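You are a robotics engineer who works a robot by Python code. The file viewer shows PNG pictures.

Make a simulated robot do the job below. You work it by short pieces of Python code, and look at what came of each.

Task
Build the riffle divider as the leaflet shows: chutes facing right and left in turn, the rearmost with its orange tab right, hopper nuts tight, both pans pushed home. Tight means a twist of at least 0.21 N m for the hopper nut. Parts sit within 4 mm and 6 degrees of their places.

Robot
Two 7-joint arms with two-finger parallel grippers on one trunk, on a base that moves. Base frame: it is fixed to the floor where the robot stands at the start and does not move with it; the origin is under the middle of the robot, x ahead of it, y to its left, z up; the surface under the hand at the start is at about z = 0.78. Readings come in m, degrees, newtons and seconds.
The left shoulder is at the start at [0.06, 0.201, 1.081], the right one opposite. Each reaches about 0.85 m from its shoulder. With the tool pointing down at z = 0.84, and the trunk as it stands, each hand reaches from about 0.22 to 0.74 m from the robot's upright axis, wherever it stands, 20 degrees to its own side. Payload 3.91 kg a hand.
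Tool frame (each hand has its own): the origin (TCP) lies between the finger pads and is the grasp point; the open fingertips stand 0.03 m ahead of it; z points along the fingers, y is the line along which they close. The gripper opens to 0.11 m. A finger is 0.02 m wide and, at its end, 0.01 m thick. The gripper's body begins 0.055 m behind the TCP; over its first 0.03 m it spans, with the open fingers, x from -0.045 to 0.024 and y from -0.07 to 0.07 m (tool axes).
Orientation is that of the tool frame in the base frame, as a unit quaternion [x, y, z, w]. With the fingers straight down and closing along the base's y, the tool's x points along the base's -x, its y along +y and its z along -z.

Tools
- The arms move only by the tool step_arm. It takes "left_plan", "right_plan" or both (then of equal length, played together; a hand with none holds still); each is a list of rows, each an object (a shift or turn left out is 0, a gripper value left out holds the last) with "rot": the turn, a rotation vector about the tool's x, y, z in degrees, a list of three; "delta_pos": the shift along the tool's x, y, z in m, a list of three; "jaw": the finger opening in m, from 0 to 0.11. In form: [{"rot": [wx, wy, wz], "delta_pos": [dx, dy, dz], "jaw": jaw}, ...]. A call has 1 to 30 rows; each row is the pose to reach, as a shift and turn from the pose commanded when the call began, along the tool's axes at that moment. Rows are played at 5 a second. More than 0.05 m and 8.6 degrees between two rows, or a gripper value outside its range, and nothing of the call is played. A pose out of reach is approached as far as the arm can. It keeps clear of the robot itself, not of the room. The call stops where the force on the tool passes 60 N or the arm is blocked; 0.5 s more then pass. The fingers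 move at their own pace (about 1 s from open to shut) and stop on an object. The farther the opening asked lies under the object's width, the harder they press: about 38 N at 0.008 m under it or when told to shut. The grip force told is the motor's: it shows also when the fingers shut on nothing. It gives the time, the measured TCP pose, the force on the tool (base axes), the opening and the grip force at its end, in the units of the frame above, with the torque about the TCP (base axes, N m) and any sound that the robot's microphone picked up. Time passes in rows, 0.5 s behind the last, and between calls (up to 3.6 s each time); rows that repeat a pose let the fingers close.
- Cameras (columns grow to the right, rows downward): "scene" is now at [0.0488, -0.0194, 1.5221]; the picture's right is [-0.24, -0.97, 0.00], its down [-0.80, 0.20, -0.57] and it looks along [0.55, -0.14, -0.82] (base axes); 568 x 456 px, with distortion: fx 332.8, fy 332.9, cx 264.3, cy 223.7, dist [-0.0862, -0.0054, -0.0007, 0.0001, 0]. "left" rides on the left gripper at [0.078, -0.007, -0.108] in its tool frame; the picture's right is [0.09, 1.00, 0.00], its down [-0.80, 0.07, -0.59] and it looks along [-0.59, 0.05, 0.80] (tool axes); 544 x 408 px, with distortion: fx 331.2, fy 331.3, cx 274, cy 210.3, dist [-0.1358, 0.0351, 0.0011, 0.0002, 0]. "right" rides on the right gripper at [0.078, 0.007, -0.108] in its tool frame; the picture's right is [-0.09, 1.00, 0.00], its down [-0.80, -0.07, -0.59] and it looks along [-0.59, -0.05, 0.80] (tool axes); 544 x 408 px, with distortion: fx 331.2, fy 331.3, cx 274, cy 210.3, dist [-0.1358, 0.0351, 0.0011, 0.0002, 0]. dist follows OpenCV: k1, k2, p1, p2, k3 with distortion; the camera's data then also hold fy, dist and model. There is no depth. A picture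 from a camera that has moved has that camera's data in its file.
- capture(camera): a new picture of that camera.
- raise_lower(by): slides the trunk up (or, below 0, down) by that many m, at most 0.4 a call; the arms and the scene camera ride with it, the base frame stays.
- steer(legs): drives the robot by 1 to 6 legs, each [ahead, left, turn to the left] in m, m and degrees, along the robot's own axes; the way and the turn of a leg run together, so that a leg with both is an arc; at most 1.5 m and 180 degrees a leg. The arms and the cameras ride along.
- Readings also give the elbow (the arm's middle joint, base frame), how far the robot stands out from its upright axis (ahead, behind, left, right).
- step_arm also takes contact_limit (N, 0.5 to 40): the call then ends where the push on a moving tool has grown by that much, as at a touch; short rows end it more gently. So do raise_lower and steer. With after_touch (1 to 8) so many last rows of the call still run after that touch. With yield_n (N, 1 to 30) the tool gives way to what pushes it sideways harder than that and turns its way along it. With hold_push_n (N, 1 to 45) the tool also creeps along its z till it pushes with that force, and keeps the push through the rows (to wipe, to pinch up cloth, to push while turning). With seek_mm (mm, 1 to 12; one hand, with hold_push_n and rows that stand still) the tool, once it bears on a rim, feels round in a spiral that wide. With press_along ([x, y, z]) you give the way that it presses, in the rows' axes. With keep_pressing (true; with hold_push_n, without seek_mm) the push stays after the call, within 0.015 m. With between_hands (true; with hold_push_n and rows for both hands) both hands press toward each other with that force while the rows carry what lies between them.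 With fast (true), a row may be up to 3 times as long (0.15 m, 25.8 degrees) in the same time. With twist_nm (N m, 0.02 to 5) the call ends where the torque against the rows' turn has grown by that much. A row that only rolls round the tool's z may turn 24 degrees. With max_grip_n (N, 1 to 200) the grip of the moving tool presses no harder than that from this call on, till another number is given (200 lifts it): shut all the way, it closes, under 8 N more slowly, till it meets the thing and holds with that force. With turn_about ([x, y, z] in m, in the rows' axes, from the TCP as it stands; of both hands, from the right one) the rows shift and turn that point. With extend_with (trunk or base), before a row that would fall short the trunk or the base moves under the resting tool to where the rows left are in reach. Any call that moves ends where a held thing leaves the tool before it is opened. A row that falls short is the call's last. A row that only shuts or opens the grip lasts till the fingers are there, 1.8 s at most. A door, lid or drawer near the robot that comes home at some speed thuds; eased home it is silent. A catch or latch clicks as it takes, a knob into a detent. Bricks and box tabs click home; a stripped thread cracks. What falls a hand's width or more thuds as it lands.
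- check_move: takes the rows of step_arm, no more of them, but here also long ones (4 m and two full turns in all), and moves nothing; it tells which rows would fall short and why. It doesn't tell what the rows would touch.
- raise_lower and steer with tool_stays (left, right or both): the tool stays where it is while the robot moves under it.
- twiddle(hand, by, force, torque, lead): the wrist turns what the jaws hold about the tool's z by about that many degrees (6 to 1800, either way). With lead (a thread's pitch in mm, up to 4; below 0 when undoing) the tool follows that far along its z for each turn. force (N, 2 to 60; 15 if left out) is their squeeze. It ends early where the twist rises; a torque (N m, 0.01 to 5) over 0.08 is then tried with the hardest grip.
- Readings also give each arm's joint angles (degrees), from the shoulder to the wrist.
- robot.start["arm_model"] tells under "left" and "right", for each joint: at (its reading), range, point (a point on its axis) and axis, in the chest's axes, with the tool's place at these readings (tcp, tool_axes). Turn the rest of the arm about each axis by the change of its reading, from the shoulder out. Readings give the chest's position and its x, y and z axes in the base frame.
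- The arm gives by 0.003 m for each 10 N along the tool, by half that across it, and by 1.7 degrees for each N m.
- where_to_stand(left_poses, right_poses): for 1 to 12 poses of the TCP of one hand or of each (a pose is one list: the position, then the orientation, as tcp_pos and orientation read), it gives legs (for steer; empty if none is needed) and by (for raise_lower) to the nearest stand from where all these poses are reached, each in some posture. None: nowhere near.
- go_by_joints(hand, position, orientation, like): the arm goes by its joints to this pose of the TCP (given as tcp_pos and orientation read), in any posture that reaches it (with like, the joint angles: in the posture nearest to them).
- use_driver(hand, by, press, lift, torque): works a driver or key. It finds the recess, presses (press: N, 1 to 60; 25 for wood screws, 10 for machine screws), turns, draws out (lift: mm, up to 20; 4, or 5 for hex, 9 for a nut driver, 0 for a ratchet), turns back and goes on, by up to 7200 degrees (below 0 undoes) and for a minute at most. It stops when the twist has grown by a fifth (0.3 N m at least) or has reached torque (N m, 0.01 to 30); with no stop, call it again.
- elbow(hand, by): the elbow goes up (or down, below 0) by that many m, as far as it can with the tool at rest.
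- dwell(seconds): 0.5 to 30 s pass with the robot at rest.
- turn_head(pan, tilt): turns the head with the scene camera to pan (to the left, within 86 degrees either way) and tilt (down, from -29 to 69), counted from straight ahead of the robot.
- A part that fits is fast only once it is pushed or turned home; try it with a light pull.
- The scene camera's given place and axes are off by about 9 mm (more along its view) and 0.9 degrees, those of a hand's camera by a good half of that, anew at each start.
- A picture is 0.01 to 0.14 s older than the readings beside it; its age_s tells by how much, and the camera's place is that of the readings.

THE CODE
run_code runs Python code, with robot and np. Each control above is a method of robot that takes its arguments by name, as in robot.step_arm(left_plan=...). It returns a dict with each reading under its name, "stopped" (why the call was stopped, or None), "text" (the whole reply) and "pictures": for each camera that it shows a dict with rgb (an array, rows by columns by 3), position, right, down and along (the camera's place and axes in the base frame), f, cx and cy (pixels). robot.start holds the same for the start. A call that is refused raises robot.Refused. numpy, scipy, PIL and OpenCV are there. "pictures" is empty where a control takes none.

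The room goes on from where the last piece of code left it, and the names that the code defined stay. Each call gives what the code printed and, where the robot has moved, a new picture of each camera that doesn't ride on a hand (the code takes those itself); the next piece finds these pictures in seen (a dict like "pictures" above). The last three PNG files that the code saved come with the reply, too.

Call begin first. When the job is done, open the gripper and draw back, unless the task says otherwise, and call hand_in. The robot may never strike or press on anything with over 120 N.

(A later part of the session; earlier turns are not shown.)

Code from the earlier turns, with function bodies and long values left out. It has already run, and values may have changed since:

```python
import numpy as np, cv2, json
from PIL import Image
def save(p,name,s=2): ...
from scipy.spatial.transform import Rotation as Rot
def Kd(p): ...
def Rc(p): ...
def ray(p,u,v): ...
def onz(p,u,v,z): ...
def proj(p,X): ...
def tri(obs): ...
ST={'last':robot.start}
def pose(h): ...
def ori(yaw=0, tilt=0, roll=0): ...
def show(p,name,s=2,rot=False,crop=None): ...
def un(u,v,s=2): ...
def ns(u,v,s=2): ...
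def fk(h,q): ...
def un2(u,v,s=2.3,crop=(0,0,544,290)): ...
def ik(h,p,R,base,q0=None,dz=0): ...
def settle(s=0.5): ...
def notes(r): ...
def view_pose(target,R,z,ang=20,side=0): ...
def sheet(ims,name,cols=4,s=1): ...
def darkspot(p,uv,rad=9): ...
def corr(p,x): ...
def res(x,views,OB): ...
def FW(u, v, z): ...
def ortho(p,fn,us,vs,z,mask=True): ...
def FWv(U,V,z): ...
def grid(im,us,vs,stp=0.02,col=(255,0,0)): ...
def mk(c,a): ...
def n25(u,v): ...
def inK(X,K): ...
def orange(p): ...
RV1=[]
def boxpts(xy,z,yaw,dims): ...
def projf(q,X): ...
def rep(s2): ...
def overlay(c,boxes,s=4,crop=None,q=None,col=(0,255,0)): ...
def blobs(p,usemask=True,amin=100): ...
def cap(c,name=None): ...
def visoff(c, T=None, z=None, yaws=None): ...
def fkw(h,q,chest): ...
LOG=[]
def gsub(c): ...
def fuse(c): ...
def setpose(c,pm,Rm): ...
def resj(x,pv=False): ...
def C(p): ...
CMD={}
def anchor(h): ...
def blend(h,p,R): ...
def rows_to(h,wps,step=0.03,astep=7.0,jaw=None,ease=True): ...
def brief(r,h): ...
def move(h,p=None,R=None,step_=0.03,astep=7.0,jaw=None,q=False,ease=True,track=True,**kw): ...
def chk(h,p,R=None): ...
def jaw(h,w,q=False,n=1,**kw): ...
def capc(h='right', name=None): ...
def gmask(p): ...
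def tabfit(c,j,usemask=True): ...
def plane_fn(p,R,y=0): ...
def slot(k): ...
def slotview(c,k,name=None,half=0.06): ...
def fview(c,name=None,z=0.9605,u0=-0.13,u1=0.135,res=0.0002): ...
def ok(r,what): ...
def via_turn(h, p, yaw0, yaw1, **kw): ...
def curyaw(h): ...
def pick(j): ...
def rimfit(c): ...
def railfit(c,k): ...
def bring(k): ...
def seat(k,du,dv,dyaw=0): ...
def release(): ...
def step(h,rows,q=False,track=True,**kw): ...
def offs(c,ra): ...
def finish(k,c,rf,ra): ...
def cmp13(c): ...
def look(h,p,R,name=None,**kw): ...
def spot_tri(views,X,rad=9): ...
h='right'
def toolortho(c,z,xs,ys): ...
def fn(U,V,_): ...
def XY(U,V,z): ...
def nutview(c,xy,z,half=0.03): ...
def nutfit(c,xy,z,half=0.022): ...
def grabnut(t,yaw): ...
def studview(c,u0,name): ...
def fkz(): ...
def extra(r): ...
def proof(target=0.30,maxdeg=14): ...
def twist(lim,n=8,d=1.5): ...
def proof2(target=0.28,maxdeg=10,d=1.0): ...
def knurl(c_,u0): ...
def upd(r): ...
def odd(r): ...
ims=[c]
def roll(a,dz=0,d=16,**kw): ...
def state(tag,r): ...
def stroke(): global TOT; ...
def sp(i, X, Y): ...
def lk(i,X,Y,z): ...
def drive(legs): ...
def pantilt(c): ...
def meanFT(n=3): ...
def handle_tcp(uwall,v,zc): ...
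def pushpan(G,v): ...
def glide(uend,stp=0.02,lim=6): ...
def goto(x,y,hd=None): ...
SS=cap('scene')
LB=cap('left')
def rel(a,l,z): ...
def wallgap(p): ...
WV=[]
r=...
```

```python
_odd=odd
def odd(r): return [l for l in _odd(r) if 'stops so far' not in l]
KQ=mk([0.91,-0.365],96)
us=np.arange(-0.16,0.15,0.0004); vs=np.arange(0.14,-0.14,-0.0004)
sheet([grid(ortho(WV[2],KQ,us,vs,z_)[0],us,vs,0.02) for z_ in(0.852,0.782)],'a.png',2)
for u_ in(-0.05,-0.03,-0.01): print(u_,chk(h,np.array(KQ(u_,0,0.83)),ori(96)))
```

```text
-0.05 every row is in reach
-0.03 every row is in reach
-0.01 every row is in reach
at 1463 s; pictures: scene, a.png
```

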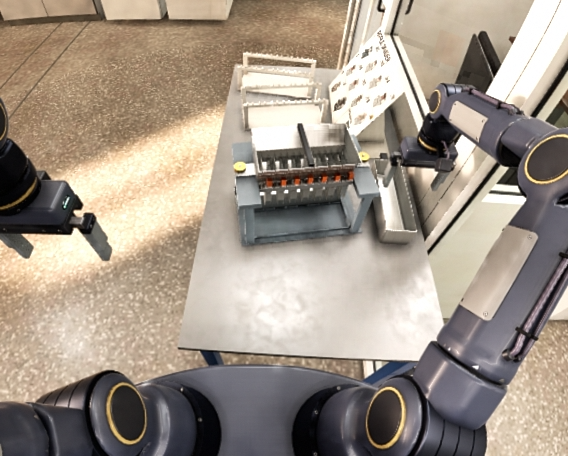

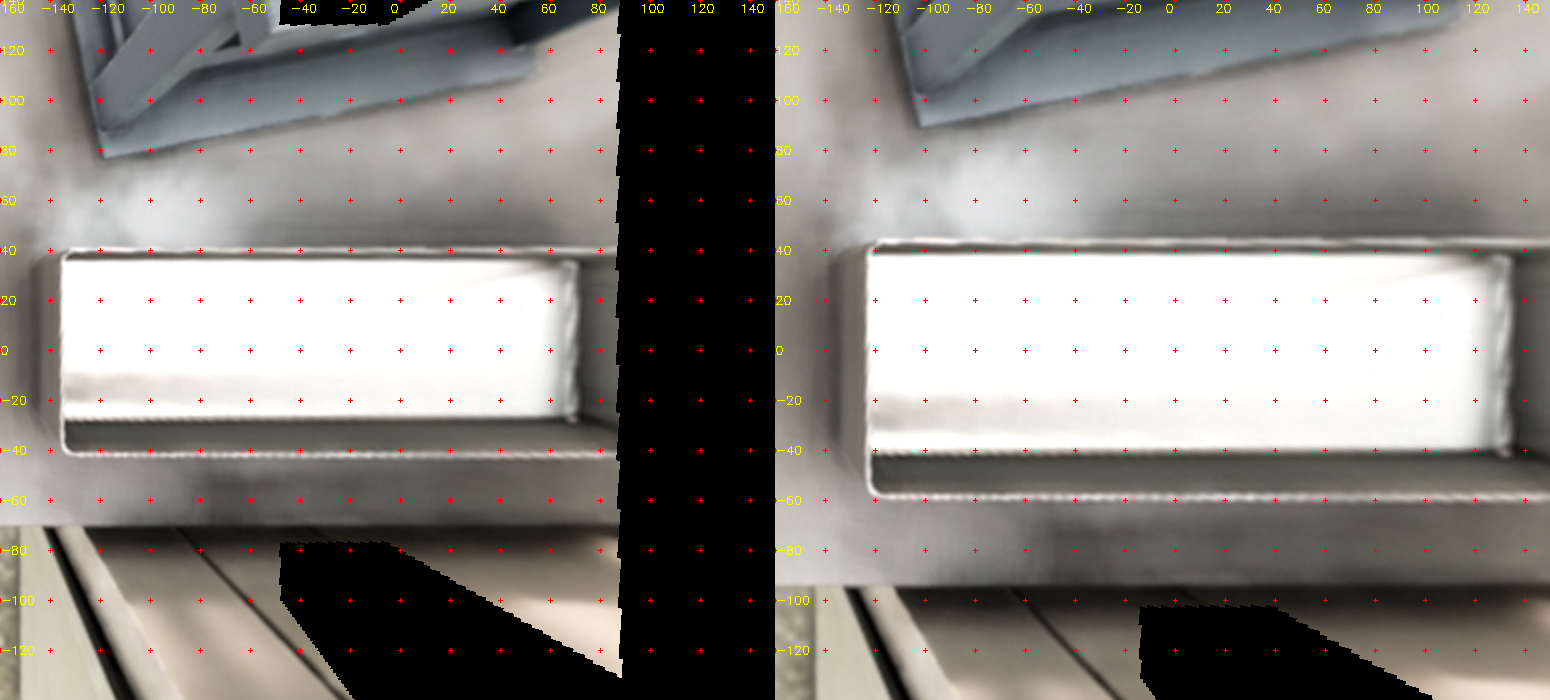

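```python
def gapr(r):
    g=wallgap(r['right_elbow']); print('   elbow gap',round(g,3),r['right_joint angles'])
    if g<0.09: raise RuntimeError('elbow near wall')
    return r
gapr(ok(move(h,np.array(KQ(-0.015,-0.001,1.0)),ori(95.9),step_=0.01,contact_limit=4,jaw=0.104),'a'))
gapr(ok(move(h,np.array(KQ(-0.015,-0.001,0.90)),ori(95.9),step_=0.006,contact_limit=4),'b'))
settle(0.5); c=capc(); us=np.arange(-0.10,0.08,0.0002); vs=np.arange(0.06,-0.06,-0.0002)
Image.fromarray(grid(ortho(c,KQ,us,vs,0.852,False)[0],us,vs,0.02)).save('a.png')
gapr(ok(move(h,np.array(KQ(-0.015,-0.001,0.83)),ori(95.9),step_=0.005,contact_limit=3,track=False),'c'))
r=jaw(h,0.0,max_grip_n=38); assert 0.082<r['right_width']<0.086
gapr(ok(move(h,CMD[h][0]+[0,0,0.03],None,step_=0.005,contact_limit=8,track=False),'lift'))
r=settle(0.6); print(r['right_mean force'],r['right_torque'],pantilt(capc()))
```

```text
r t 1467.2 stop None p [ 0.913  -0.3818  1.0007] dev [ 0.4 -1.6  0.6] F [0.2, -0.2, 0.7] T [0.01, 0.02, -0.02] w 0.1046 g 0.1 q7 -8.0 
   elbow gap 0.135 [15.5, 64.4, 7.2, 27.1, -26.3, 84.3, -8.0]
r t 1472.0 stop None p [ 0.9134 -0.3797  0.9009] dev [0.7 0.1 0.8] F [0.4, 0.5, -0.1] T [0.0, 0.01, -0.02] w 0.1046 g 0.0 q7 -7.4 
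   elbow gap 0.129 [18.4, 71.7, 6.2, 29.9, -26.3, 73.8, -7.4]
r t 1476.1 stop None p [ 0.9138 -0.38    0.8288] dev [ 1.2 -0.2 -1.2] F [0.4, 0.4, -0.3] T [0.0, -0.03, -0.02] w 0.1046 g 0.0 q7 -8.4 
   elbow gap 0.132 [20.1, 80.1, 5.6, 25.0, -26.1, 69.7, -8.4]
r t 1477.7 stop None p [ 0.9134 -0.38    0.8288] dev [ 0.8 -0.2 -1.2] F [1.8, -0.5, 0.6] T [0.03, 0.05, 0.0] w 0.0836 g 37.7 q7 -8.4 
r t 1479.6 stop None p [ 0.9136 -0.3812  0.8599] dev [ 1.  -1.4 -0.1] F [0.0, 0.2, -2.3] T [-0.06, 0.02, -0.01] w 0.0836 g 38.3 q7 -7.9 
   elbow gap 0.136 [19.3, 76.0, 5.5, 28.1, -25.8, 71.1, -7.9]
[-0.16, 0.02, -2.57] [-0.08, -0.02, -0.01] {'width0': np.float64(81.98), 'tilt': np.float64(-0.86), 'yaw': np.float64(0.89), 'y0': np.float64(-1.07)}
at 1480 s; pictures: scene, a.png
```

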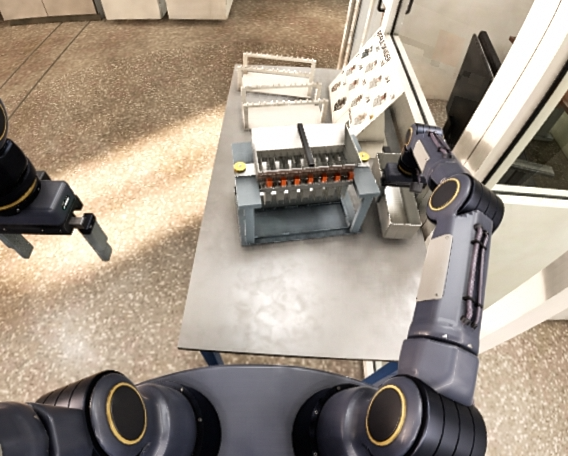

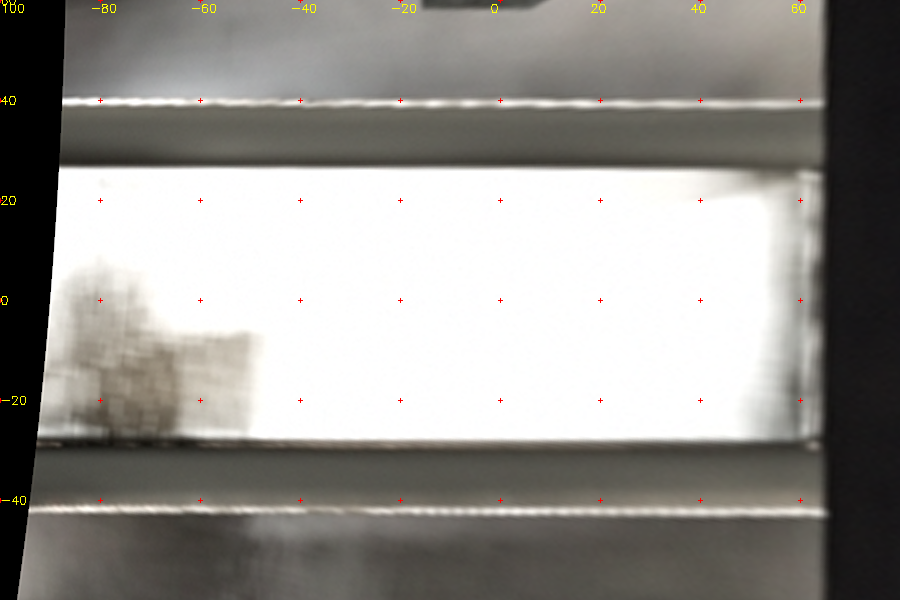

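```python
import inspect
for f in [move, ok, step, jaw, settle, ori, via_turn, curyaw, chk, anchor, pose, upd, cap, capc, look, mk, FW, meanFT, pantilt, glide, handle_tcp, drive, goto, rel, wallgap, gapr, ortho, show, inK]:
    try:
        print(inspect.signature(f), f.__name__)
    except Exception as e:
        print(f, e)
print(ST['last']['text'] if 'text' in ST['last'] else ST['last'].keys())
print(CMD['right'])
p=robot.capture(camera='scene'); 
from PIL import Image
Image.fromarray(p['pictures']['scene']['rgb']).resize((1136,912)).save('s.png')
p=robot.capture(camera='right'); 
Image.fromarray(p['pictures']['right']['rgb']).resize((1088,816)).save('r.png')
```

```text
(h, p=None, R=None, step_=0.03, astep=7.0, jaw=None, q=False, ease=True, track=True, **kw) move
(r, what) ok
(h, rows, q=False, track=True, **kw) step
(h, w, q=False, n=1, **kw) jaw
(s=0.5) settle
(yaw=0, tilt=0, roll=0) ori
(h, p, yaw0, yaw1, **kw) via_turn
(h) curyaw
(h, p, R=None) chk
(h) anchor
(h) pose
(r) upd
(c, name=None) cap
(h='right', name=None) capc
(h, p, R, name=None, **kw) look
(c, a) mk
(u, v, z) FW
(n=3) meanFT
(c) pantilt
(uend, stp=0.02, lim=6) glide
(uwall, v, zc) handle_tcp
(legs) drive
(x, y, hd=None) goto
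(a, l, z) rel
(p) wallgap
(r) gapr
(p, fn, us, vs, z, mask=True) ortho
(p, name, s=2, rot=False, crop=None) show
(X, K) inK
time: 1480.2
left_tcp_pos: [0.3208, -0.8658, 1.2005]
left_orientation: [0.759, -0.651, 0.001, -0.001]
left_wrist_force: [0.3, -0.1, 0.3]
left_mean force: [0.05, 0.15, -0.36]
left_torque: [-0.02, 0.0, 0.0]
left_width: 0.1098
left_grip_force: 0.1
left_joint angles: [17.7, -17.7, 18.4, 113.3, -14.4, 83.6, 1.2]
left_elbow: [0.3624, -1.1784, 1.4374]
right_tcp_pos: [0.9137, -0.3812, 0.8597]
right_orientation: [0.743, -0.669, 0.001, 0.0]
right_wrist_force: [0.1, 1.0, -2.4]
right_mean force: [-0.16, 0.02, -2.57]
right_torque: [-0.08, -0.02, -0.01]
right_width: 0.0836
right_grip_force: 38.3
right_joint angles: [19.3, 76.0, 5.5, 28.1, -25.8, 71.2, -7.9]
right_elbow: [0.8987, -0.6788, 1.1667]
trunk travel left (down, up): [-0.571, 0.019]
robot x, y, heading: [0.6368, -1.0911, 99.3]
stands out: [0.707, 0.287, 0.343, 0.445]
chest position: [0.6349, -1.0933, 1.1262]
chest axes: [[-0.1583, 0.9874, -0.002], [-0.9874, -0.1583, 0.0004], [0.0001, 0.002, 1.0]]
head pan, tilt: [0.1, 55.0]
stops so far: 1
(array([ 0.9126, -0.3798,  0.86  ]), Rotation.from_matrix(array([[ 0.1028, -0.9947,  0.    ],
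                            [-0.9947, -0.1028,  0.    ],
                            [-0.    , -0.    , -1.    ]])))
at 1480 s; pictures: s.png, r.png
```

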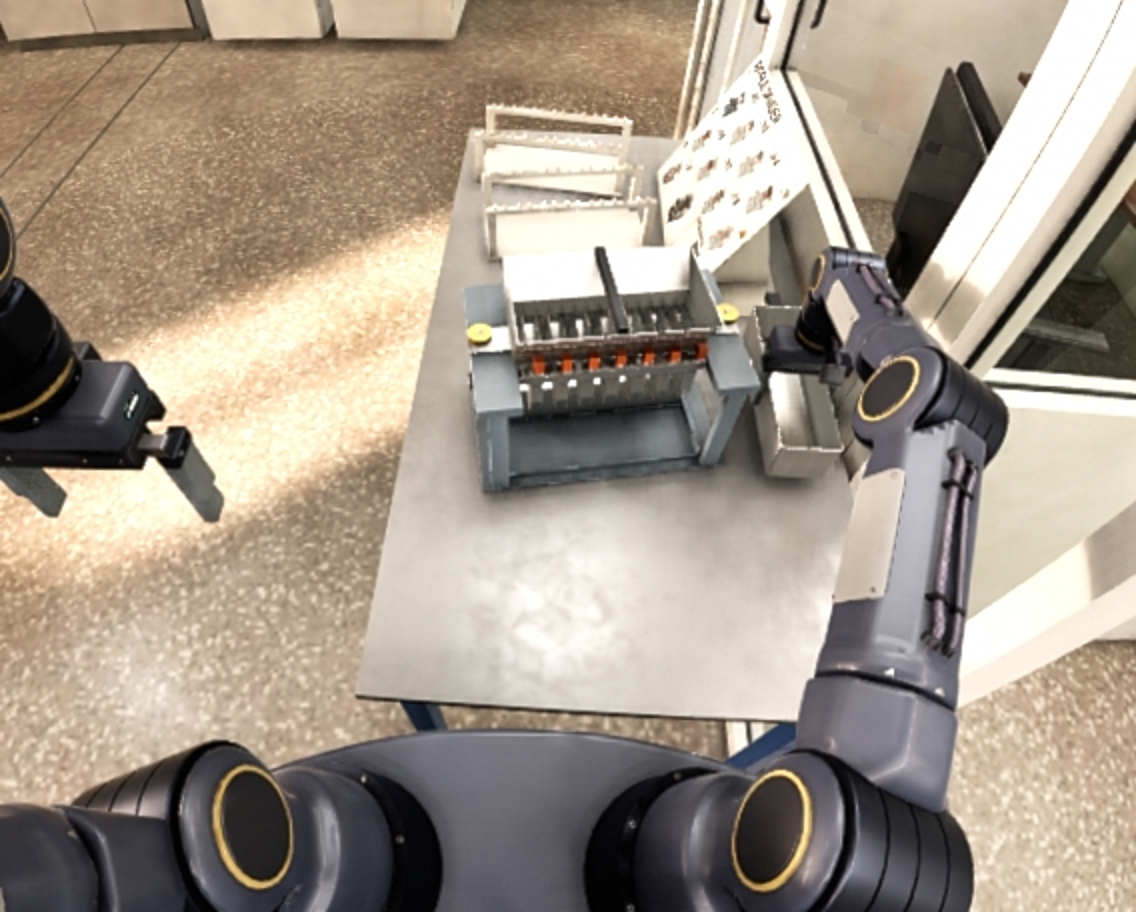

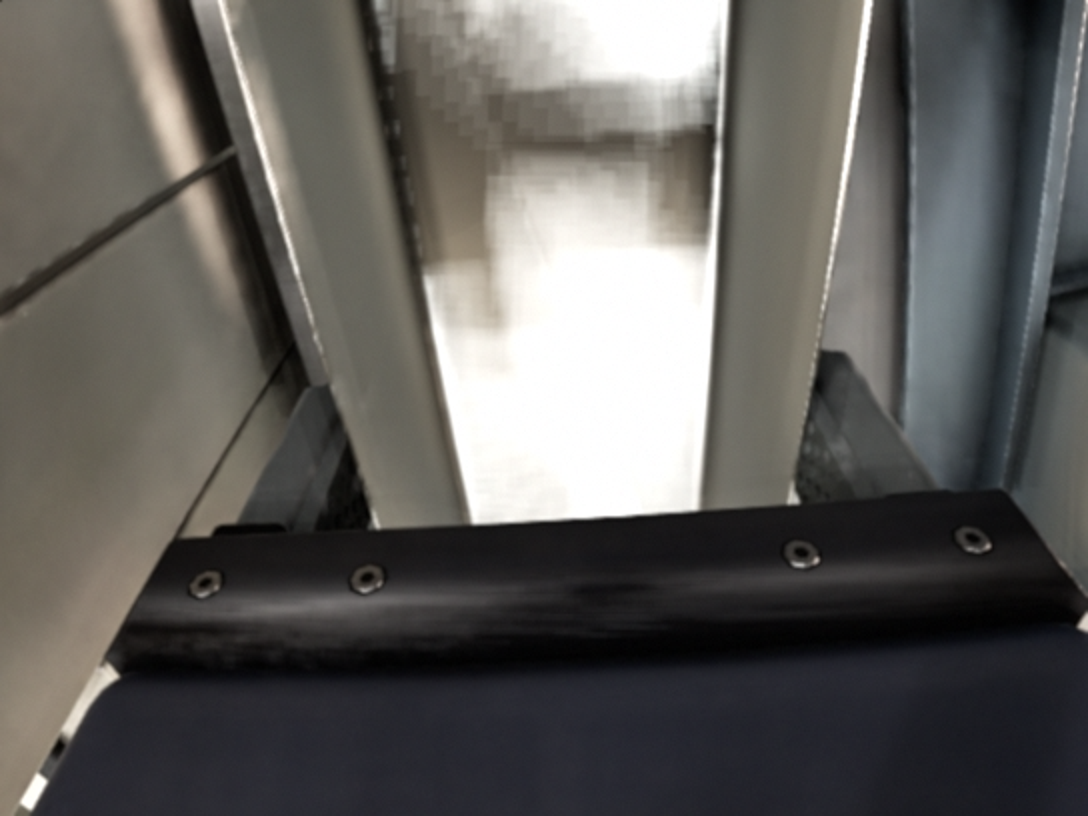

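```python
h='right'
print('gap now', gapr(ST['last']))
print('KQ',KQ(0,0,0.86),KQ(-0.1,0,0.86),KQ(0,0.1,0.86))
for u in [-0.06,-0.12,-0.18,-0.24,-0.3]:
    P=KQ(u,0,0.86); print(u,np.round(P,3),'wallgap',wallgap(P))
# frame corners in KQ
for uv in [(0.175,-0.107),(0.175,0.107),(-0.175,-0.107)]:
    print(uv, np.round(FW(uv[0],uv[1],0.8),3), inK(FW(uv[0],uv[1],0.8),KQ))
for u in [-0.05,-0.09]:
    r=move(h,KQ(u,-0.001,0.86),ori(95.9),step_=0.02,contact_limit=5,q=True); ok(r,'back')
    print(u,r['right_tcp_pos'],r['right_elbow'],gapr(r),r['right_joint angles'],r['right_wrist_force'])
```

```text
991, 0.2988], [0.3557, -0.2627, 0.2579], [0.356, -0.2628, 0.1879]], 'axis': [[0.0013, 0.3426, -0.9395], [0.1581, 0.9276, 0.3385], [-0.0125, -0.3409, 0.94], [-0.0986, 0.9359, 0.3381], [0.9661, 0.1715, -0.1931], [-0.1751, 0.9845, -0.0016], [0.0039, -0.0009, -1.0]], 'slides': [False, False, False, False, False, False, False], 'tcp': [0.3565, -0.2629, 0.0528], 'tool_axes': [[-1.0, 0.0022, -0.0039], [0.0022, 1.0, -0.0009], [0.0039, -0.0009, -1.0]]}}, "left joints allow a turn about the tool's z of": [190.0, -260.0], "right joints allow a turn about the tool's z of": [180.0, -170.0], 'right hand out of reach, approached as far as the arm can': 'row 5 (row 5: joint 6 at its end (1 is at the shoulder); short by 0.006 m and 0.0 degrees)', 'left_mean force': [0.05, 0.15, -0.36], 'right_mean force': [-0.16, 0.02, -2.57], 'stopped in row 10 (right hand)': "the force on the tool changed by as much as was asked; the commanded pose now lies on the row's line, as far along as the tool got", 'stopped in row 9 (right hand)': "the force on the tool changed by as much as was asked; the commanded pose now lies on the row's line, as far along as the tool got", 'stopped in row 16 (right hand)': "the force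 on the tool changed by as much as was asked; the commanded pose now lies on the row's line, as far along as the tool got", 'stopped in row 7 (right hand)': "the force on the tool changed by as much as was asked; the commanded pose now lies on the row's line, as far along as the tool got", 'fingers rolled': 461.0, 'strokes': 7, 'stopped in row 3 (right hand)': 'it sank and bears again, or is held from two sides; the commanded pose is now the measured one', 'stopped in row 5 (right hand)': "the force on the tool changed by as much as was asked; the commanded pose now lies on the row's line, as far along as the tool got", 'the right tool went since the first touch': [0.0, 0.0001, 0.0], 'stopped in row 14 (right hand)': "the force on the tool changed by as much as was asked; the commanded pose now lies on the row's line, as far along as the tool got", 'stopped in row 4 (right hand)': "the force on the tool changed by as much as was asked; the commanded pose now lies on the row's line, as far along as the tool got", 'stopped in row 21 (right hand)': "the force on the tool changed by as much as was asked; the commanded pose now lies on the row's line, as far along as the tool got", 'stopped in row 6 (right hand)': "the force on the tool changed by as much as was asked; the commanded pose now lies on the row's line, as far along as the tool got", 'stops so far': 1, 'stopped in leg 1': "the robot was blocked (the scanner: something stands in the base's way); the commanded pose is now the measured one"}
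KQ (np.float64(0.91), np.float64(-0.365), 0.86) (np.float64(0.9204528463267654), np.float64(-0.4644521895368273), 0.86) (np.float64(0.8105478104631727), np.float64(-0.37545284632676534), 0.86)
-0.06 [ 0.916 -0.425  0.86 ] wallgap 0.0936464809487062
-0.12 [ 0.923 -0.484  0.86 ] wallgap 0.0932225618974124
-0.18 [ 0.929 -0.544  0.86 ] wallgap 0.09279864284611872
-0.24 [ 0.935 -0.604  0.86 ] wallgap 0.09237472379482492
-0.3 [ 0.941 -0.663  0.86 ] wallgap 0.09195080474353112
(0.175, -0.107) [ 0.834 -0.475  0.8  ] [-0.1014  0.0873  0.8   ]
(0.175, 0.107) [ 0.769 -0.271  0.8  ] [0.1082 0.1301 0.8   ]
(-0.175, -0.107) [ 0.5   -0.581  0.8  ] [-0.1715  0.4302  0.8   ]
   elbow gap 0.107 [21.7, 67.2, 7.3, 46.9, -29.3, 62.3, -3.2]
-0.05 [0.9166, -0.4154, 0.8585] [0.9292, -0.6944, 1.2112] {'stopped': None, 'text': "time: 1482.0\nleft_tcp_pos: [0.3208, -0.8659, 1.2005]\nleft_orientation: [0.759, -0.651, 0.001, -0.001]\nleft_wrist_force: [0.2, 0.7, 0.6]\nleft_torque: [-0.01, 0.02, -0.03]\nleft_width: 0.1098\nleft_grip_force: 0.0\nleft_joint angles: [17.7, -17.7, 18.4, 113.4, -14.4, 83.5, 1.2]\nleft_elbow: [0.3628, -1.1741, 1.4424]\nright_tcp_pos: [0.9166, -0.4154, 0.8585]\nright_orientation: [0.743, -0.67, 0.001, 0.0]\nright_wrist_force: [-0.5, -0.2, -2.2]\nright_torque: [-0.07, 0.0, 0.01]\nright_width: 0.0836\nright_grip_force: 38.4\nright_joint angles: [21.7, 67.2, 7.3, 46.9, -29.3, 62.3, -3.2]\nright_elbow: [0.9292, -0.6944, 1.2112]\nright joints allow a turn about the tool's z of: [190.0, -180.0]\ntrunk travel left (down, up): [-0.571, 0.019]\nrobot x, y, heading: [0.6367, -1.0911, 99.3]\nstands out: [0.672, 0.287, 0.343, 0.443]\nchest position: [0.635, -1.0934, 1.1264]\nchest axes: [[-0.1583, 0.9874, -0.0018], [-0.9874, -0.1583, 0.0004], [0.0001, 0.0019, 1.0]]\nhead pan, tilt: [0.1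, 55.0]\nstops so far: 1", 'time': 1482.0, 'left_tcp_pos': [0.3208, -0.8659, 1.2005], 'left_orientation': [0.759, -0.651, 0.001, -0.001], 'left_wrist_force': [0.2, 0.7, 0.6], 'left_torque': [-0.01, 0.02, -0.03], 'left_width': 0.1098, 'left_grip_force': 0.0, 'left_joint angles': [17.7, -17.7, 18.4, 113.4, -14.4, 83.5, 1.2], 'left_elbow': [0.3628, -1.1741, 1.4424], 'right_tcp_pos': [0.9166, -0.4154, 0.8585], 'right_orientation': [0.743, -0.67, 0.001, 0.0], 'right_wrist_force': [-0.5, -0.2, -2.2], 'right_torque': [-0.07, 0.0, 0.01], 'right_width': 0.0836, 'right_grip_force': 38.4, 'right_joint angles': [21.7, 67.2, 7.3, 46.9, -29.3, 62.3, -3.2], 'right_elbow': [0.9292, -0.6944, 1.2112], "right joints allow a turn about the tool's z of": [190.0, -180.0], 'trunk travel left (down, up)': [-0.571, 0.019], 'robot x, y, heading': [0.6367, -1.0911, 99.3], 'stands out': [0.672, 0.287, 0.343, 0.443], 'chest position': [0.635, -1.0934, 1.1264], 'chest axes': [[-0.1583, 0.9874, -0.0018], [-0.9874, -0.1583, 0.0004], [0.0001, 0.0019, 1.0]], 'head pan, tilt': [0.1, 55.0], 'stops so far': 1, 'pictures': {}} [21.7, 67.2, 7.3, 46.9, -29.3, 62.3, -3.2] [-0.5, -0.2, -2.2]
   elbow gap 0.095 [23.1, 60.1, 6.2, 61.5, -30.0, 55.1, -0.6]
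-0.09 [0.9218, -0.4549, 0.8601] [0.9434, -0.7117, 1.244] {'stopped': None, 'text': "time: 1484.1\nleft_tcp_pos: [0.3209, -0.8659, 1.2005]\nleft_orientation: [0.759, -0.651, 0.001, -0.001]\nleft_wrist_force: [1.0, -0.8, -0.3]\nleft_torque: [-0.01, 0.0, 0.04]\nleft_width: 0.1098\nleft_grip_force: 0.0\nleft_joint angles: [17.7, -17.6, 18.4, 113.3, -14.5, 83.5, 1.2]\nleft_elbow: [0.3628, -1.1741, 1.4424]\nright_tcp_pos: [0.9218, -0.4549, 0.8601]\nright_orientation: [0.743, -0.669, 0.001, 0.0]\nright_wrist_force: [-1.2, -0.3, -2.1]\nright_torque: [-0.06, 0.0, -0.01]\nright_width: 0.0836\nright_grip_force: 37.0\nright_joint angles: [23.1, 60.1, 6.2, 61.5, -30.0, 55.1, -0.6]\nright_elbow: [0.9434, -0.7117, 1.244]\nright joints allow a turn about the tool's z of: [210.0, -180.0]\ntrunk travel left (down, up): [-0.571, 0.019]\nrobot x, y, heading: [0.6367, -1.0911, 99.3]\nstands out: [0.632, 0.287, 0.343, 0.442]\nchest position: [0.6351, -1.0935, 1.1264]\nchest axes: [[-0.1583, 0.9874, -0.0017], [-0.9874, -0.1583, 0.0005], [0.0002, 0.0018, 1.0]]\nhead pan, tilt: [0.1, 55.0]\nstops so far: 1", 'time': 1484.1, 'left_tcp_pos': [0.3209, -0.8659, 1.2005], 'left_orientation': [0.759, -0.651, 0.001, -0.001], 'left_wrist_force': [1.0, -0.8, -0.3], 'left_torque': [-0.01, 0.0, 0.04], 'left_width': 0.1098, 'left_grip_force': 0.0, 'left_joint angles': [17.7, -17.6, 18.4, 113.3, -14.5, 83.5, 1.2], 'left_elbow': [0.3628, -1.1741, 1.4424], 'right_tcp_pos': [0.9218, -0.4549, 0.8601], 'right_orientation': [0.743, -0.669, 0.001, 0.0], 'right_wrist_force': [-1.2, -0.3, -2.1], 'right_torque': [-0.06, 0.0, -0.01], 'right_width': 0.0836, 'right_grip_force': 37.0, 'right_joint angles': [23.1, 60.1, 6.2, 61.5, -30.0, 55.1, -0.6], 'right_elbow': [0.9434, -0.7117, 1.244], "right joints allow a turn about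 the tool's z of": [210.0, -180.0], 'trunk travel left (down, up)': [-0.571, 0.019], 'robot x, y, heading': [0.6367, -1.0911, 99.3], 'stands out': [0.632, 0.287, 0.343, 0.442], 'chest position': [0.6351, -1.0935, 1.1264], 'chest axes': [[-0.1583, 0.9874, -0.0017], [-0.9874, -0.1583, 0.0005], [0.0002, 0.0018, 1.0]], 'head pan, tilt': [0.1, 55.0], 'stops so far': 1, 'pictures': {}} [23.1, 60.1, 6.2, 61.5, -30.0, 55.1, -0.6] [-1.2, -0.3, -2.1]
at 1484 s; pictures: scene
```

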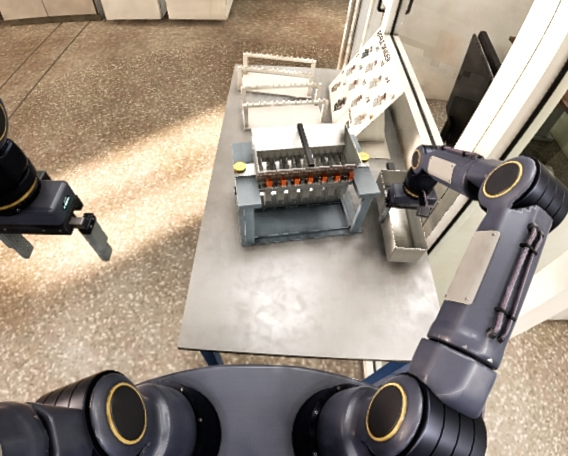

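```python
r=robot.elbow(hand='right',by=0.04); upd(r); print(r['stopped'],r['right_tcp_pos'],r['right_elbow'],r['right_joint angles']); _=gapr(r)
```

```text
None [0.9213, -0.4549, 0.8614] [0.9319, -0.7099, 1.2521] [20.3, 59.9, 0.7, 61.4, -24.2, 54.1, -3.4]
   elbow gap 0.106 [20.3, 59.9, 0.7, 61.4, -24.2, 54.1, -3.4]
at 1485 s; pictures: scene
```

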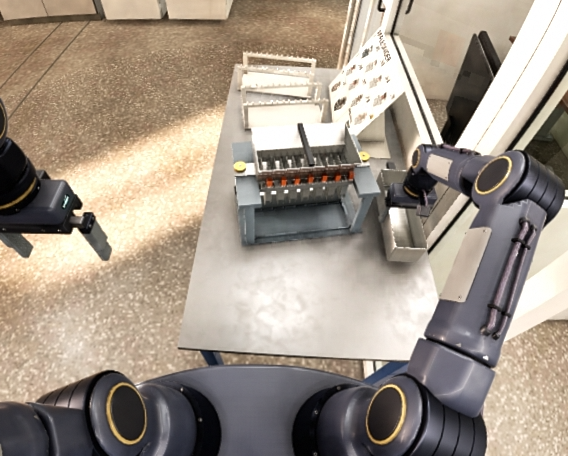

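```python
for u,v in [(-0.125,0.0),(-0.16,0.005),(-0.195,0.015),(-0.23,0.02),(-0.265,0.025)]:
    r=move(h,KQ(u,v,0.86),ori(95.9),step_=0.02,contact_limit=5,q=True); ok(r,'back')
    print(u,r['right_tcp_pos'],r['right_elbow'],r['right_wrist_force']); _=gapr(r)
    if wallgap(r['right_elbow'])<0.097:
        r=robot.elbow(hand='right',by=0.02); upd(r); print('  elbow',r['stopped'],r['right_elbow']); _=gapr(r)
        if wallgap(r['right_elbow'])<0.097: break
```

```text
-0.125 [0.9243, -0.4901, 0.8609] [0.9361, -0.724, 1.2733] [0.3, 0.1, -1.9]
   elbow gap 0.103 [20.9, 54.9, -0.4, 72.2, -25.1, 48.2, -1.9]
-0.16 [0.9223, -0.5245, 0.8598] [0.9439, -0.7377, 1.295] [0.1, 0.8, -2.5]
   elbow gap 0.097 [20.7, 50.6, -1.7, 82.0, -26.0, 42.7, -0.1]
  elbow None [0.9239, -0.7304, 1.3042]
   elbow gap 0.116 [15.5, 51.3, -10.1, 81.8, -16.6, 41.0, -6.4]
-0.195 [0.9149, -0.5607, 0.861] [0.921, -0.7414, 1.3196] [-0.3, 0.2, -1.6]
   elbow gap 0.12 [14.2, 47.6, -11.5, 91.3, -17.8, 35.5, -4.5]
-0.23 [0.9132, -0.5958, 0.8618] [0.9191, -0.7554, 1.3371] [0.7, -0.1, -2.0]
   elbow gap 0.123 [13.3, 44.5, -13.1, 99.4, -18.9, 30.4, -3.3]
-0.265 [0.912, -0.6312, 0.8593] [0.9188, -0.7633, 1.3494] [-0.4, 0.5, -2.8]
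   elbow gap 0.124 [12.7, 41.8, -15.0, 107.1, -20.2, 25.3, -2.5]
at 1495 s; pictures: scene
```

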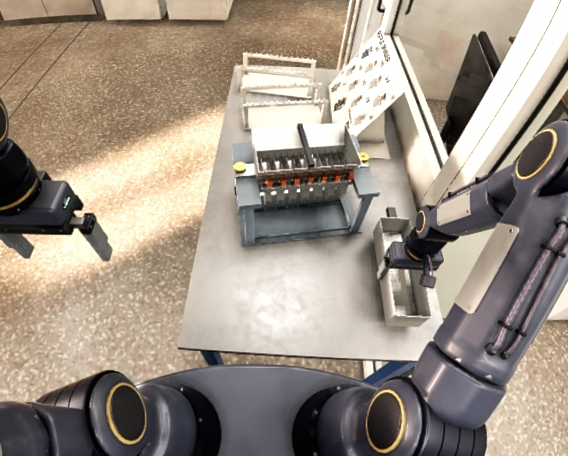

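```python
r=move(h,KQ(-0.325,0.04,0.86),ori(95.9),step_=0.02,contact_limit=5,q=True); ok(r,'back'); _=gapr(r)
def panpts(P,yaw):
    K=mk(P[:2],yaw)
    return [K(0.148,0.042,0),K(0.148,-0.042,0),K(0.195,0.011,0),K(0.195,-0.011,0),K(-0.12,0.042,0),K(-0.12,-0.042,0)]
path=[((0.85,-0.705,0.865),100),((0.79,-0.715,0.865),120),((0.72,-0.715,0.865),150),((0.64,-0.71,0.865),175),((0.60,-0.705,0.865),190)]
for P,yw in path:
    pts=panpts(np.array(P),yw)
    print(P,yw,'max v in frame',round(max(inK(np.array(p),FW)[1] for p in pts),3),'min wall',round(min(wallgap(p) for p in pts),3), chk(h,np.array(P),ori(yw)))
```

```text
elbow gap 0.133 [9.5, 38.4, -19.7, 119.6, -22.6, 16.4, 0.1]
(0.85, -0.705, 0.865) 100 max v in frame -0.136 min wall 0.136 every row is in reach
(0.79, -0.715, 0.865) 120 max v in frame -0.13 min wall 0.16 every row is in reach
(0.72, -0.715, 0.865) 150 max v in frame -0.15 min wall 0.196 every row is in reach
(0.64, -0.71, 0.865) 175 max v in frame -0.177 min wall 0.272 every row is in reach
(0.6, -0.705, 0.865) 190 max v in frame -0.195 min wall 0.314 every row is in reach
at 1498 s; pictures: scene
```

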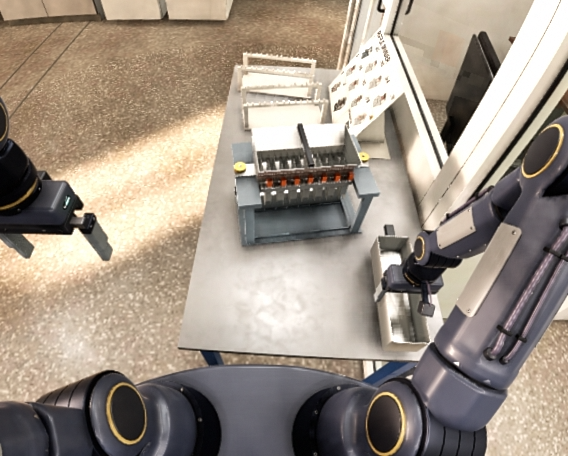

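```python
path=[((0.85,-0.712,0.865),100),((0.79,-0.725,0.865),120),((0.72,-0.72,0.865),150),((0.64,-0.71,0.865),175),((0.62,-0.705,0.865),190)]
for P,yw in path:
    r=move(h,np.array(P),ori(yw),step_=0.02,astep=5,contact_limit=5,q=True); ok(r,'carry')
    print(P,r['right_tcp_pos'],r['right_wrist_force'],r['right_width']); _=gapr(r)
```

```text
(0.85, -0.712, 0.865) [0.8507, -0.7135, 0.8659] [0.0, 0.1, -2.2] 0.0836
   elbow gap 0.173 [-2.8, 39.7, -23.4, 125.9, -22.6, 12.4, 6.5]
(0.79, -0.725, 0.865) [0.7901, -0.7228, 0.8646] [0.4, 1.0, -2.0] 0.0836
   elbow gap 0.223 [-12.9, 43.4, -21.9, 127.6, -27.8, 11.3, 3.4]
(0.72, -0.72, 0.865) [0.7189, -0.7195, 0.8648] [0.2, -0.3, -1.5] 0.0836
   elbow gap 0.258 [-19.3, 47.4, -14.6, 123.9, -36.0, 15.5, -6.8]
(0.64, -0.71, 0.865) [0.6397, -0.7101, 0.865] [0.1, -0.4, -2.0] 0.0836
   elbow gap 0.284 [-22.2, 52.7, -4.5, 115.1, -39.9, 24.2, -18.3]
(0.62, -0.705, 0.865) [0.6187, -0.705, 0.8634] [-1.2, 0.1, -2.5] 0.0836
   elbow gap 0.281 [-20.8, 54.7, 0.2, 111.6, -43.4, 28.1, -28.9]
at 1512 s; pictures: scene
```

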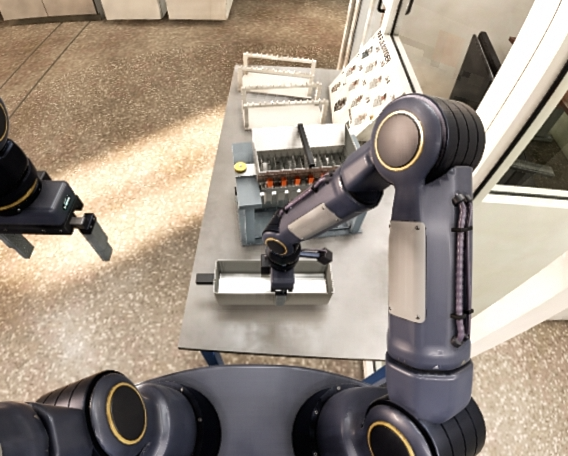

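```python
print(robot.start['arm_model']['right']['range'])
r=move(h,np.array([0.65,-0.695,0.845]),ori(195),step_=0.02,astep=5,contact_limit=5,q=True); ok(r,'carry')
print(meanFT())
r=move(h,np.array([0.65,-0.695,0.826]),ori(195),step_=0.002,contact_limit=2.5,q=True); print(r['stopped'],r['right_tcp_pos'],r['right_wrist_force'])
print(meanFT())
```

```text
[[-129.0, 129.0], [-84.0, 118.0], [-147.0, 147.0], [2.0, 152.0], [-164.0, 164.0], [-115.0, 115.0], [-172.0, 172.0]]
(array([-0.17,  0.09, -2.57]), array([-0.006, -0.04 ,  0.   ]))
stopped in row 11 (right hand): the force on the tool changed by as much as was asked; the commanded pose now lies on the row's line, as far along as the tool got [0.6489, -0.6941, 0.8297] [-0.4, 0.4, -2.2]
(array([-0.16,  0.03, -1.65]), array([0.046, 0.069, 0.03 ]))
at 1520 s; pictures: scene
```

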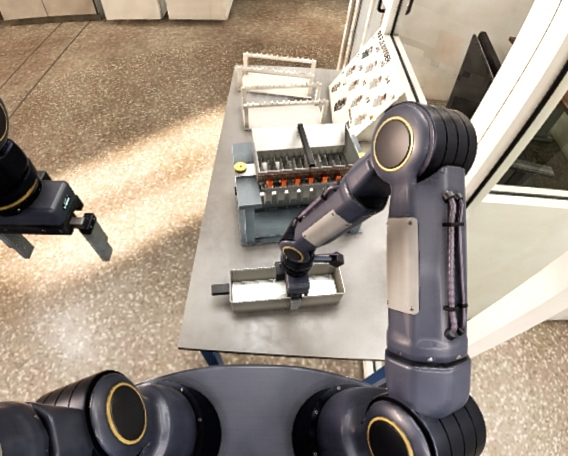

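```python
P=CMD[h][0].copy(); print(P)
r=move(h,np.array([0.65,-0.695,0.8285]),ori(195),step_=0.001,q=True); ok(r,'down')
print(meanFT())
r=jaw(h,0.088,q=True); r=jaw(h,0.108,q=True); print(r['right_width'])
r=move(h,np.array([0.65,-0.695,0.93]),ori(195),step_=0.02,contact_limit=5,q=True); ok(r,'up')
KN=mk([0.65,-0.695],15)   # u toward the pan's rear end; pan centre at u=-0.014
print(chk(h,np.array(KN(-0.039,0,0.93)),ori(105)))
r=via_turn(h,np.array(KN(-0.039,0,0.94)),195,15,q=True)
r=ST['last']; print(r['stopped'],r['right_tcp_pos'],r['right_joint angles'],curyaw(h))
```

```text
[ 0.6489 -0.6941  0.8297]
(array([-0.46,  0.02,  1.62]), array([0.091, 0.485, 0.11 ]))
0.1079
every row is in reach
None [0.6129, -0.7043, 0.941] [-53.5, 50.1, -35.6, 112.2, 15.7, 33.8, 97.0] 14.963666595946703
at 1535 s; pictures: scene
```

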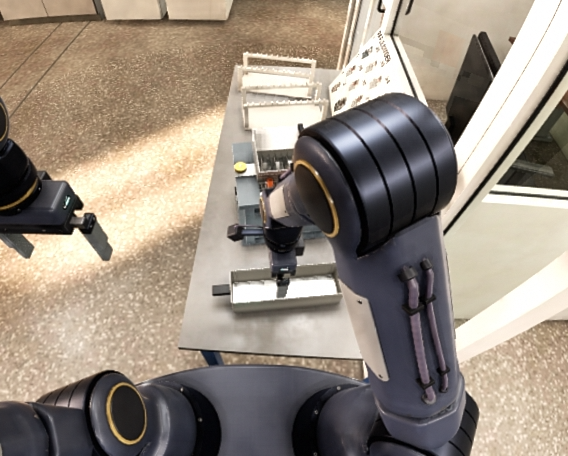

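```python
settle(0.5)
pa=capc()
show(pa,'a.png')
us=np.arange(-0.2,0.16,0.0004); vs=np.arange(-0.07,0.07,0.0004)
import dis
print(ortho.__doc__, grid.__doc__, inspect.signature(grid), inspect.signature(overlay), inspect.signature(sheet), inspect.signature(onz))
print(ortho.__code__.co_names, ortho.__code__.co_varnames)
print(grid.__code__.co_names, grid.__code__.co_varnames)
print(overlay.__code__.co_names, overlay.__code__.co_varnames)
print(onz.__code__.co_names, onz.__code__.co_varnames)
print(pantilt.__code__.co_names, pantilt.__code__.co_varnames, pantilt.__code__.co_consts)
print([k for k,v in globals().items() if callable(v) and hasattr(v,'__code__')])
```

```text
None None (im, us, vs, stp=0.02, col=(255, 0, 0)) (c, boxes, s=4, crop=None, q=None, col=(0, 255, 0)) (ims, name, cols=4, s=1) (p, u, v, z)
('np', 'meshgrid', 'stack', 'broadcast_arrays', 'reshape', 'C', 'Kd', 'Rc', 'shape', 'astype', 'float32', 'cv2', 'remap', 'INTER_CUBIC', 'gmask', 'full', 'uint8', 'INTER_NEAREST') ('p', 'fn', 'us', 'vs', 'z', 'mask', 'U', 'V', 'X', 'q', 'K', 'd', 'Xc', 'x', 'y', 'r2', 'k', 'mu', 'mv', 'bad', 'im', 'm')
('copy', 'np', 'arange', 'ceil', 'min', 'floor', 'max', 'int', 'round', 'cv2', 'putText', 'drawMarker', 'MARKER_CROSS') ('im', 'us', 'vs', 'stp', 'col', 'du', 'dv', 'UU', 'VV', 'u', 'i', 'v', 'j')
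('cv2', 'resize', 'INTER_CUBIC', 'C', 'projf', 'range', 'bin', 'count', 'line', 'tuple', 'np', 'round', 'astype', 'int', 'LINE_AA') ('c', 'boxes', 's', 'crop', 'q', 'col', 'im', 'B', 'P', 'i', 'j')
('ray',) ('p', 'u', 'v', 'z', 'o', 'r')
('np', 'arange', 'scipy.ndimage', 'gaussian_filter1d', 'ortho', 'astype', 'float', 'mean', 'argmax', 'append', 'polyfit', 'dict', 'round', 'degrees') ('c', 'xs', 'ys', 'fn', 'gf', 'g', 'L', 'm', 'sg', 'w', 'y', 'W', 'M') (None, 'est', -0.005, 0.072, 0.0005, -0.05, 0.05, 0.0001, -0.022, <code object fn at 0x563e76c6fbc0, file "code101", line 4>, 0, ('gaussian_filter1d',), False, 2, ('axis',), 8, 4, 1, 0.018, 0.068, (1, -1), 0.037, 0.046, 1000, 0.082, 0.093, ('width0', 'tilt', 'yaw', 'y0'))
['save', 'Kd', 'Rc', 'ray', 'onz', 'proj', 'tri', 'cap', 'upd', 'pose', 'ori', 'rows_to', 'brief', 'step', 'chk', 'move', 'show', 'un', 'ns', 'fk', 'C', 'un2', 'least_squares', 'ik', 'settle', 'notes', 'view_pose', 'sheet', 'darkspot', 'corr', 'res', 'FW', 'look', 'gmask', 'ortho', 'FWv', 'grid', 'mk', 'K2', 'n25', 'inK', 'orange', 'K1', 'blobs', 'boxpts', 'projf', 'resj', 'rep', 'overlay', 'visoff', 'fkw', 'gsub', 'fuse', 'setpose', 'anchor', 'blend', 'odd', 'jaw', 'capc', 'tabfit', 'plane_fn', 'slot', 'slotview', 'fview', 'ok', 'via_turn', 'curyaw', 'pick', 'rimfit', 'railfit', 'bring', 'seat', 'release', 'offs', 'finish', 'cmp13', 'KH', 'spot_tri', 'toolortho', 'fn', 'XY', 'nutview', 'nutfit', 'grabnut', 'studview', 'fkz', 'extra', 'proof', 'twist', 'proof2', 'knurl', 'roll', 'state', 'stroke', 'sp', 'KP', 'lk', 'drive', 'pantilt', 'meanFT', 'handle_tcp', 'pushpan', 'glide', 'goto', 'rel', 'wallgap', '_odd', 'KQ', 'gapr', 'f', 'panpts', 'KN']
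at 1536 s; pictures: scene, a.png
```

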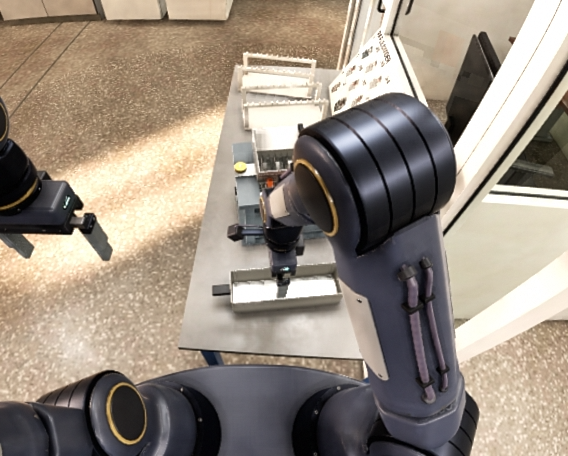

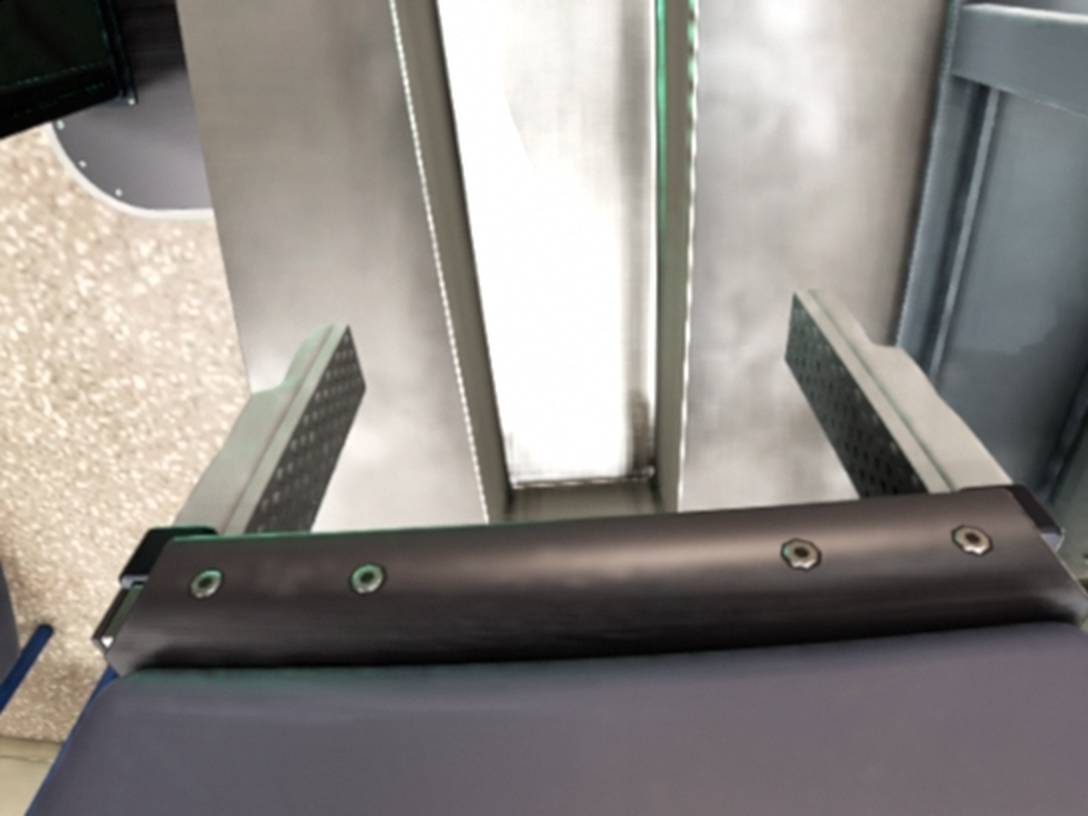

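```python
us=np.arange(-0.14,0.16,0.0004); vs=np.arange(-0.07,0.07,0.0004)
ims=[grid(ortho(pa,KN,us,vs,z),us,vs) for z in (0.852,0.784)]
print(ims[0].shape)
sheet(ims,'o.png',cols=2 if ims[0].shape[0]>ims[0].shape[1] else 1,s=1)
for (x,y) in [(392,10),(440,270),(485,515),(696,10),(688,270),(679,505)]:
    print(np.round(inK(onz(C(pa),x/2-0.25,y/2-0.25,0.852),KN),4))
for (x,y) in [(511,486),(653,475)]:
    print(np.round(inK(onz(C(pa),x/2-0.25,y/2-0.25,0.784),KN),4))
```

```text
Traceback (most recent call last):
  File "code127", line 2, in <module>
    ims=[grid(ortho(pa,KN,us,vs,z),us,vs) for z in (0.852,0.784)]
         ~~~~^^^^^^^^^^^^^^^^^^^^^^^^^^^^
  File "code17", line 23, in grid
    im=im.copy(); du=us[1]-us[0]; dv=vs[1]-vs[0]
       ^^^^^^^
AttributeError: 'tuple' object has no attribute 'copy'
at 1536 s; pictures: none, as the robot has not moved
```

```python
ims=[grid(ortho(pa,KN,us,vs,z)[0],us,vs) for z in (0.852,0.784)]
print(ims[0].shape)
sheet(ims,'o.png',cols=2 if ims[0].shape[0]>ims[0].shape[1] else 1,s=1)
for (x,y) in [(392,10),(440,270),(485,515),(696,10),(688,270),(679,505)]:
    print(np.round(inK(onz(C(pa),x/2-0.25,y/2-0.25,0.852),KN),4))
for (x,y) in [(511,486),(653,475)]:
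    print(np.round(inK(onz(C(pa),x/2-0.25,y/2-0.25,0.784),KN),4))
```

```text
(350, 751, 3)
[-0.114  -0.0423  0.852 ]
[-0.0363 -0.0416  0.852 ]
[ 0.0753 -0.042   0.852 ]
[-0.1073  0.0402  0.852 ]
[-0.0298  0.0398  0.852 ]
[0.0764 0.0405 0.852 ]
[ 0.1202 -0.0389  0.784 ]
[0.1187 0.0387 0.784 ]
at 1536 s; pictures: o.png
```

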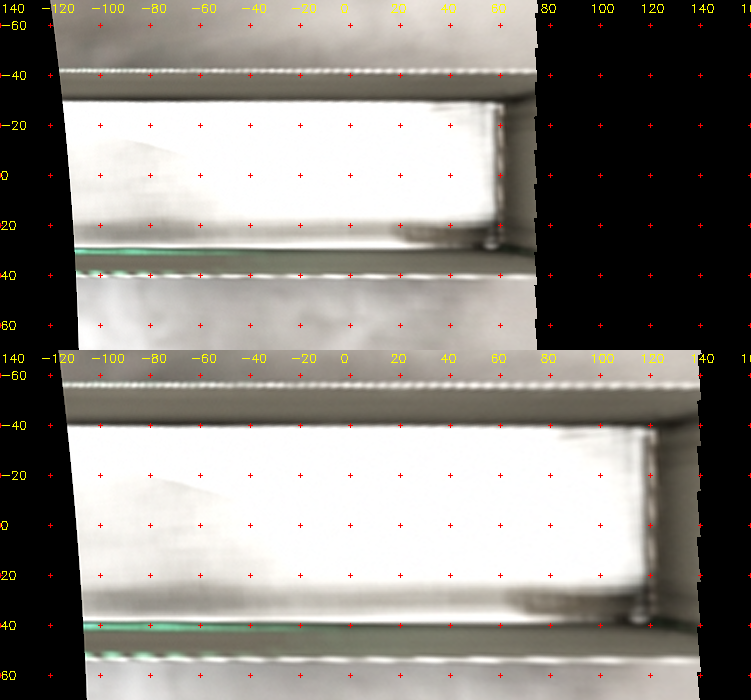

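```python
r=move(h,np.array(KN(-0.0385,-0.0007,0.88)),ori(15),step_=0.02,contact_limit=4,q=True); ok(r,'down')
r=move(h,np.array(KN(-0.0385,-0.0007,0.83)),ori(15),step_=0.015,contact_limit=4,q=True); ok(r,'down')
print(r['right_tcp_pos'],r['right_wrist_force'])
r=jaw(h,0.09,q=True); 
r=jaw(h,0.06,q=True,n=3,max_grip_n=38); print(r['right_width'],r['right_grip_force'],r['right_wrist_force'])
print(meanFT())
r=move(h,np.array(KN(-0.0385,-0.0007,0.85)),ori(15),step_=0.005,q=True); ok(r,'lift')
print(meanFT())
pb=capc(); show(pb,'a.png'); print(pantilt(pb))
```

```text
[0.612, -0.7055, 0.8288] [0.3, 0.6, -0.6]
0.0837 38.0 [-0.5, -0.2, 2.3]
(array([-0.15, -0.19,  0.97]), array([-0.056, -0.021, -0.01 ]))
(array([-0.11,  0.16, -2.19]), array([-0.002,  0.05 , -0.003]))
{'width0': np.float64(81.26), 'tilt': np.float64(-0.26), 'yaw': np.float64(-0.12), 'y0': np.float64(-0.27)}
at 1548 s; pictures: scene, a.png
```

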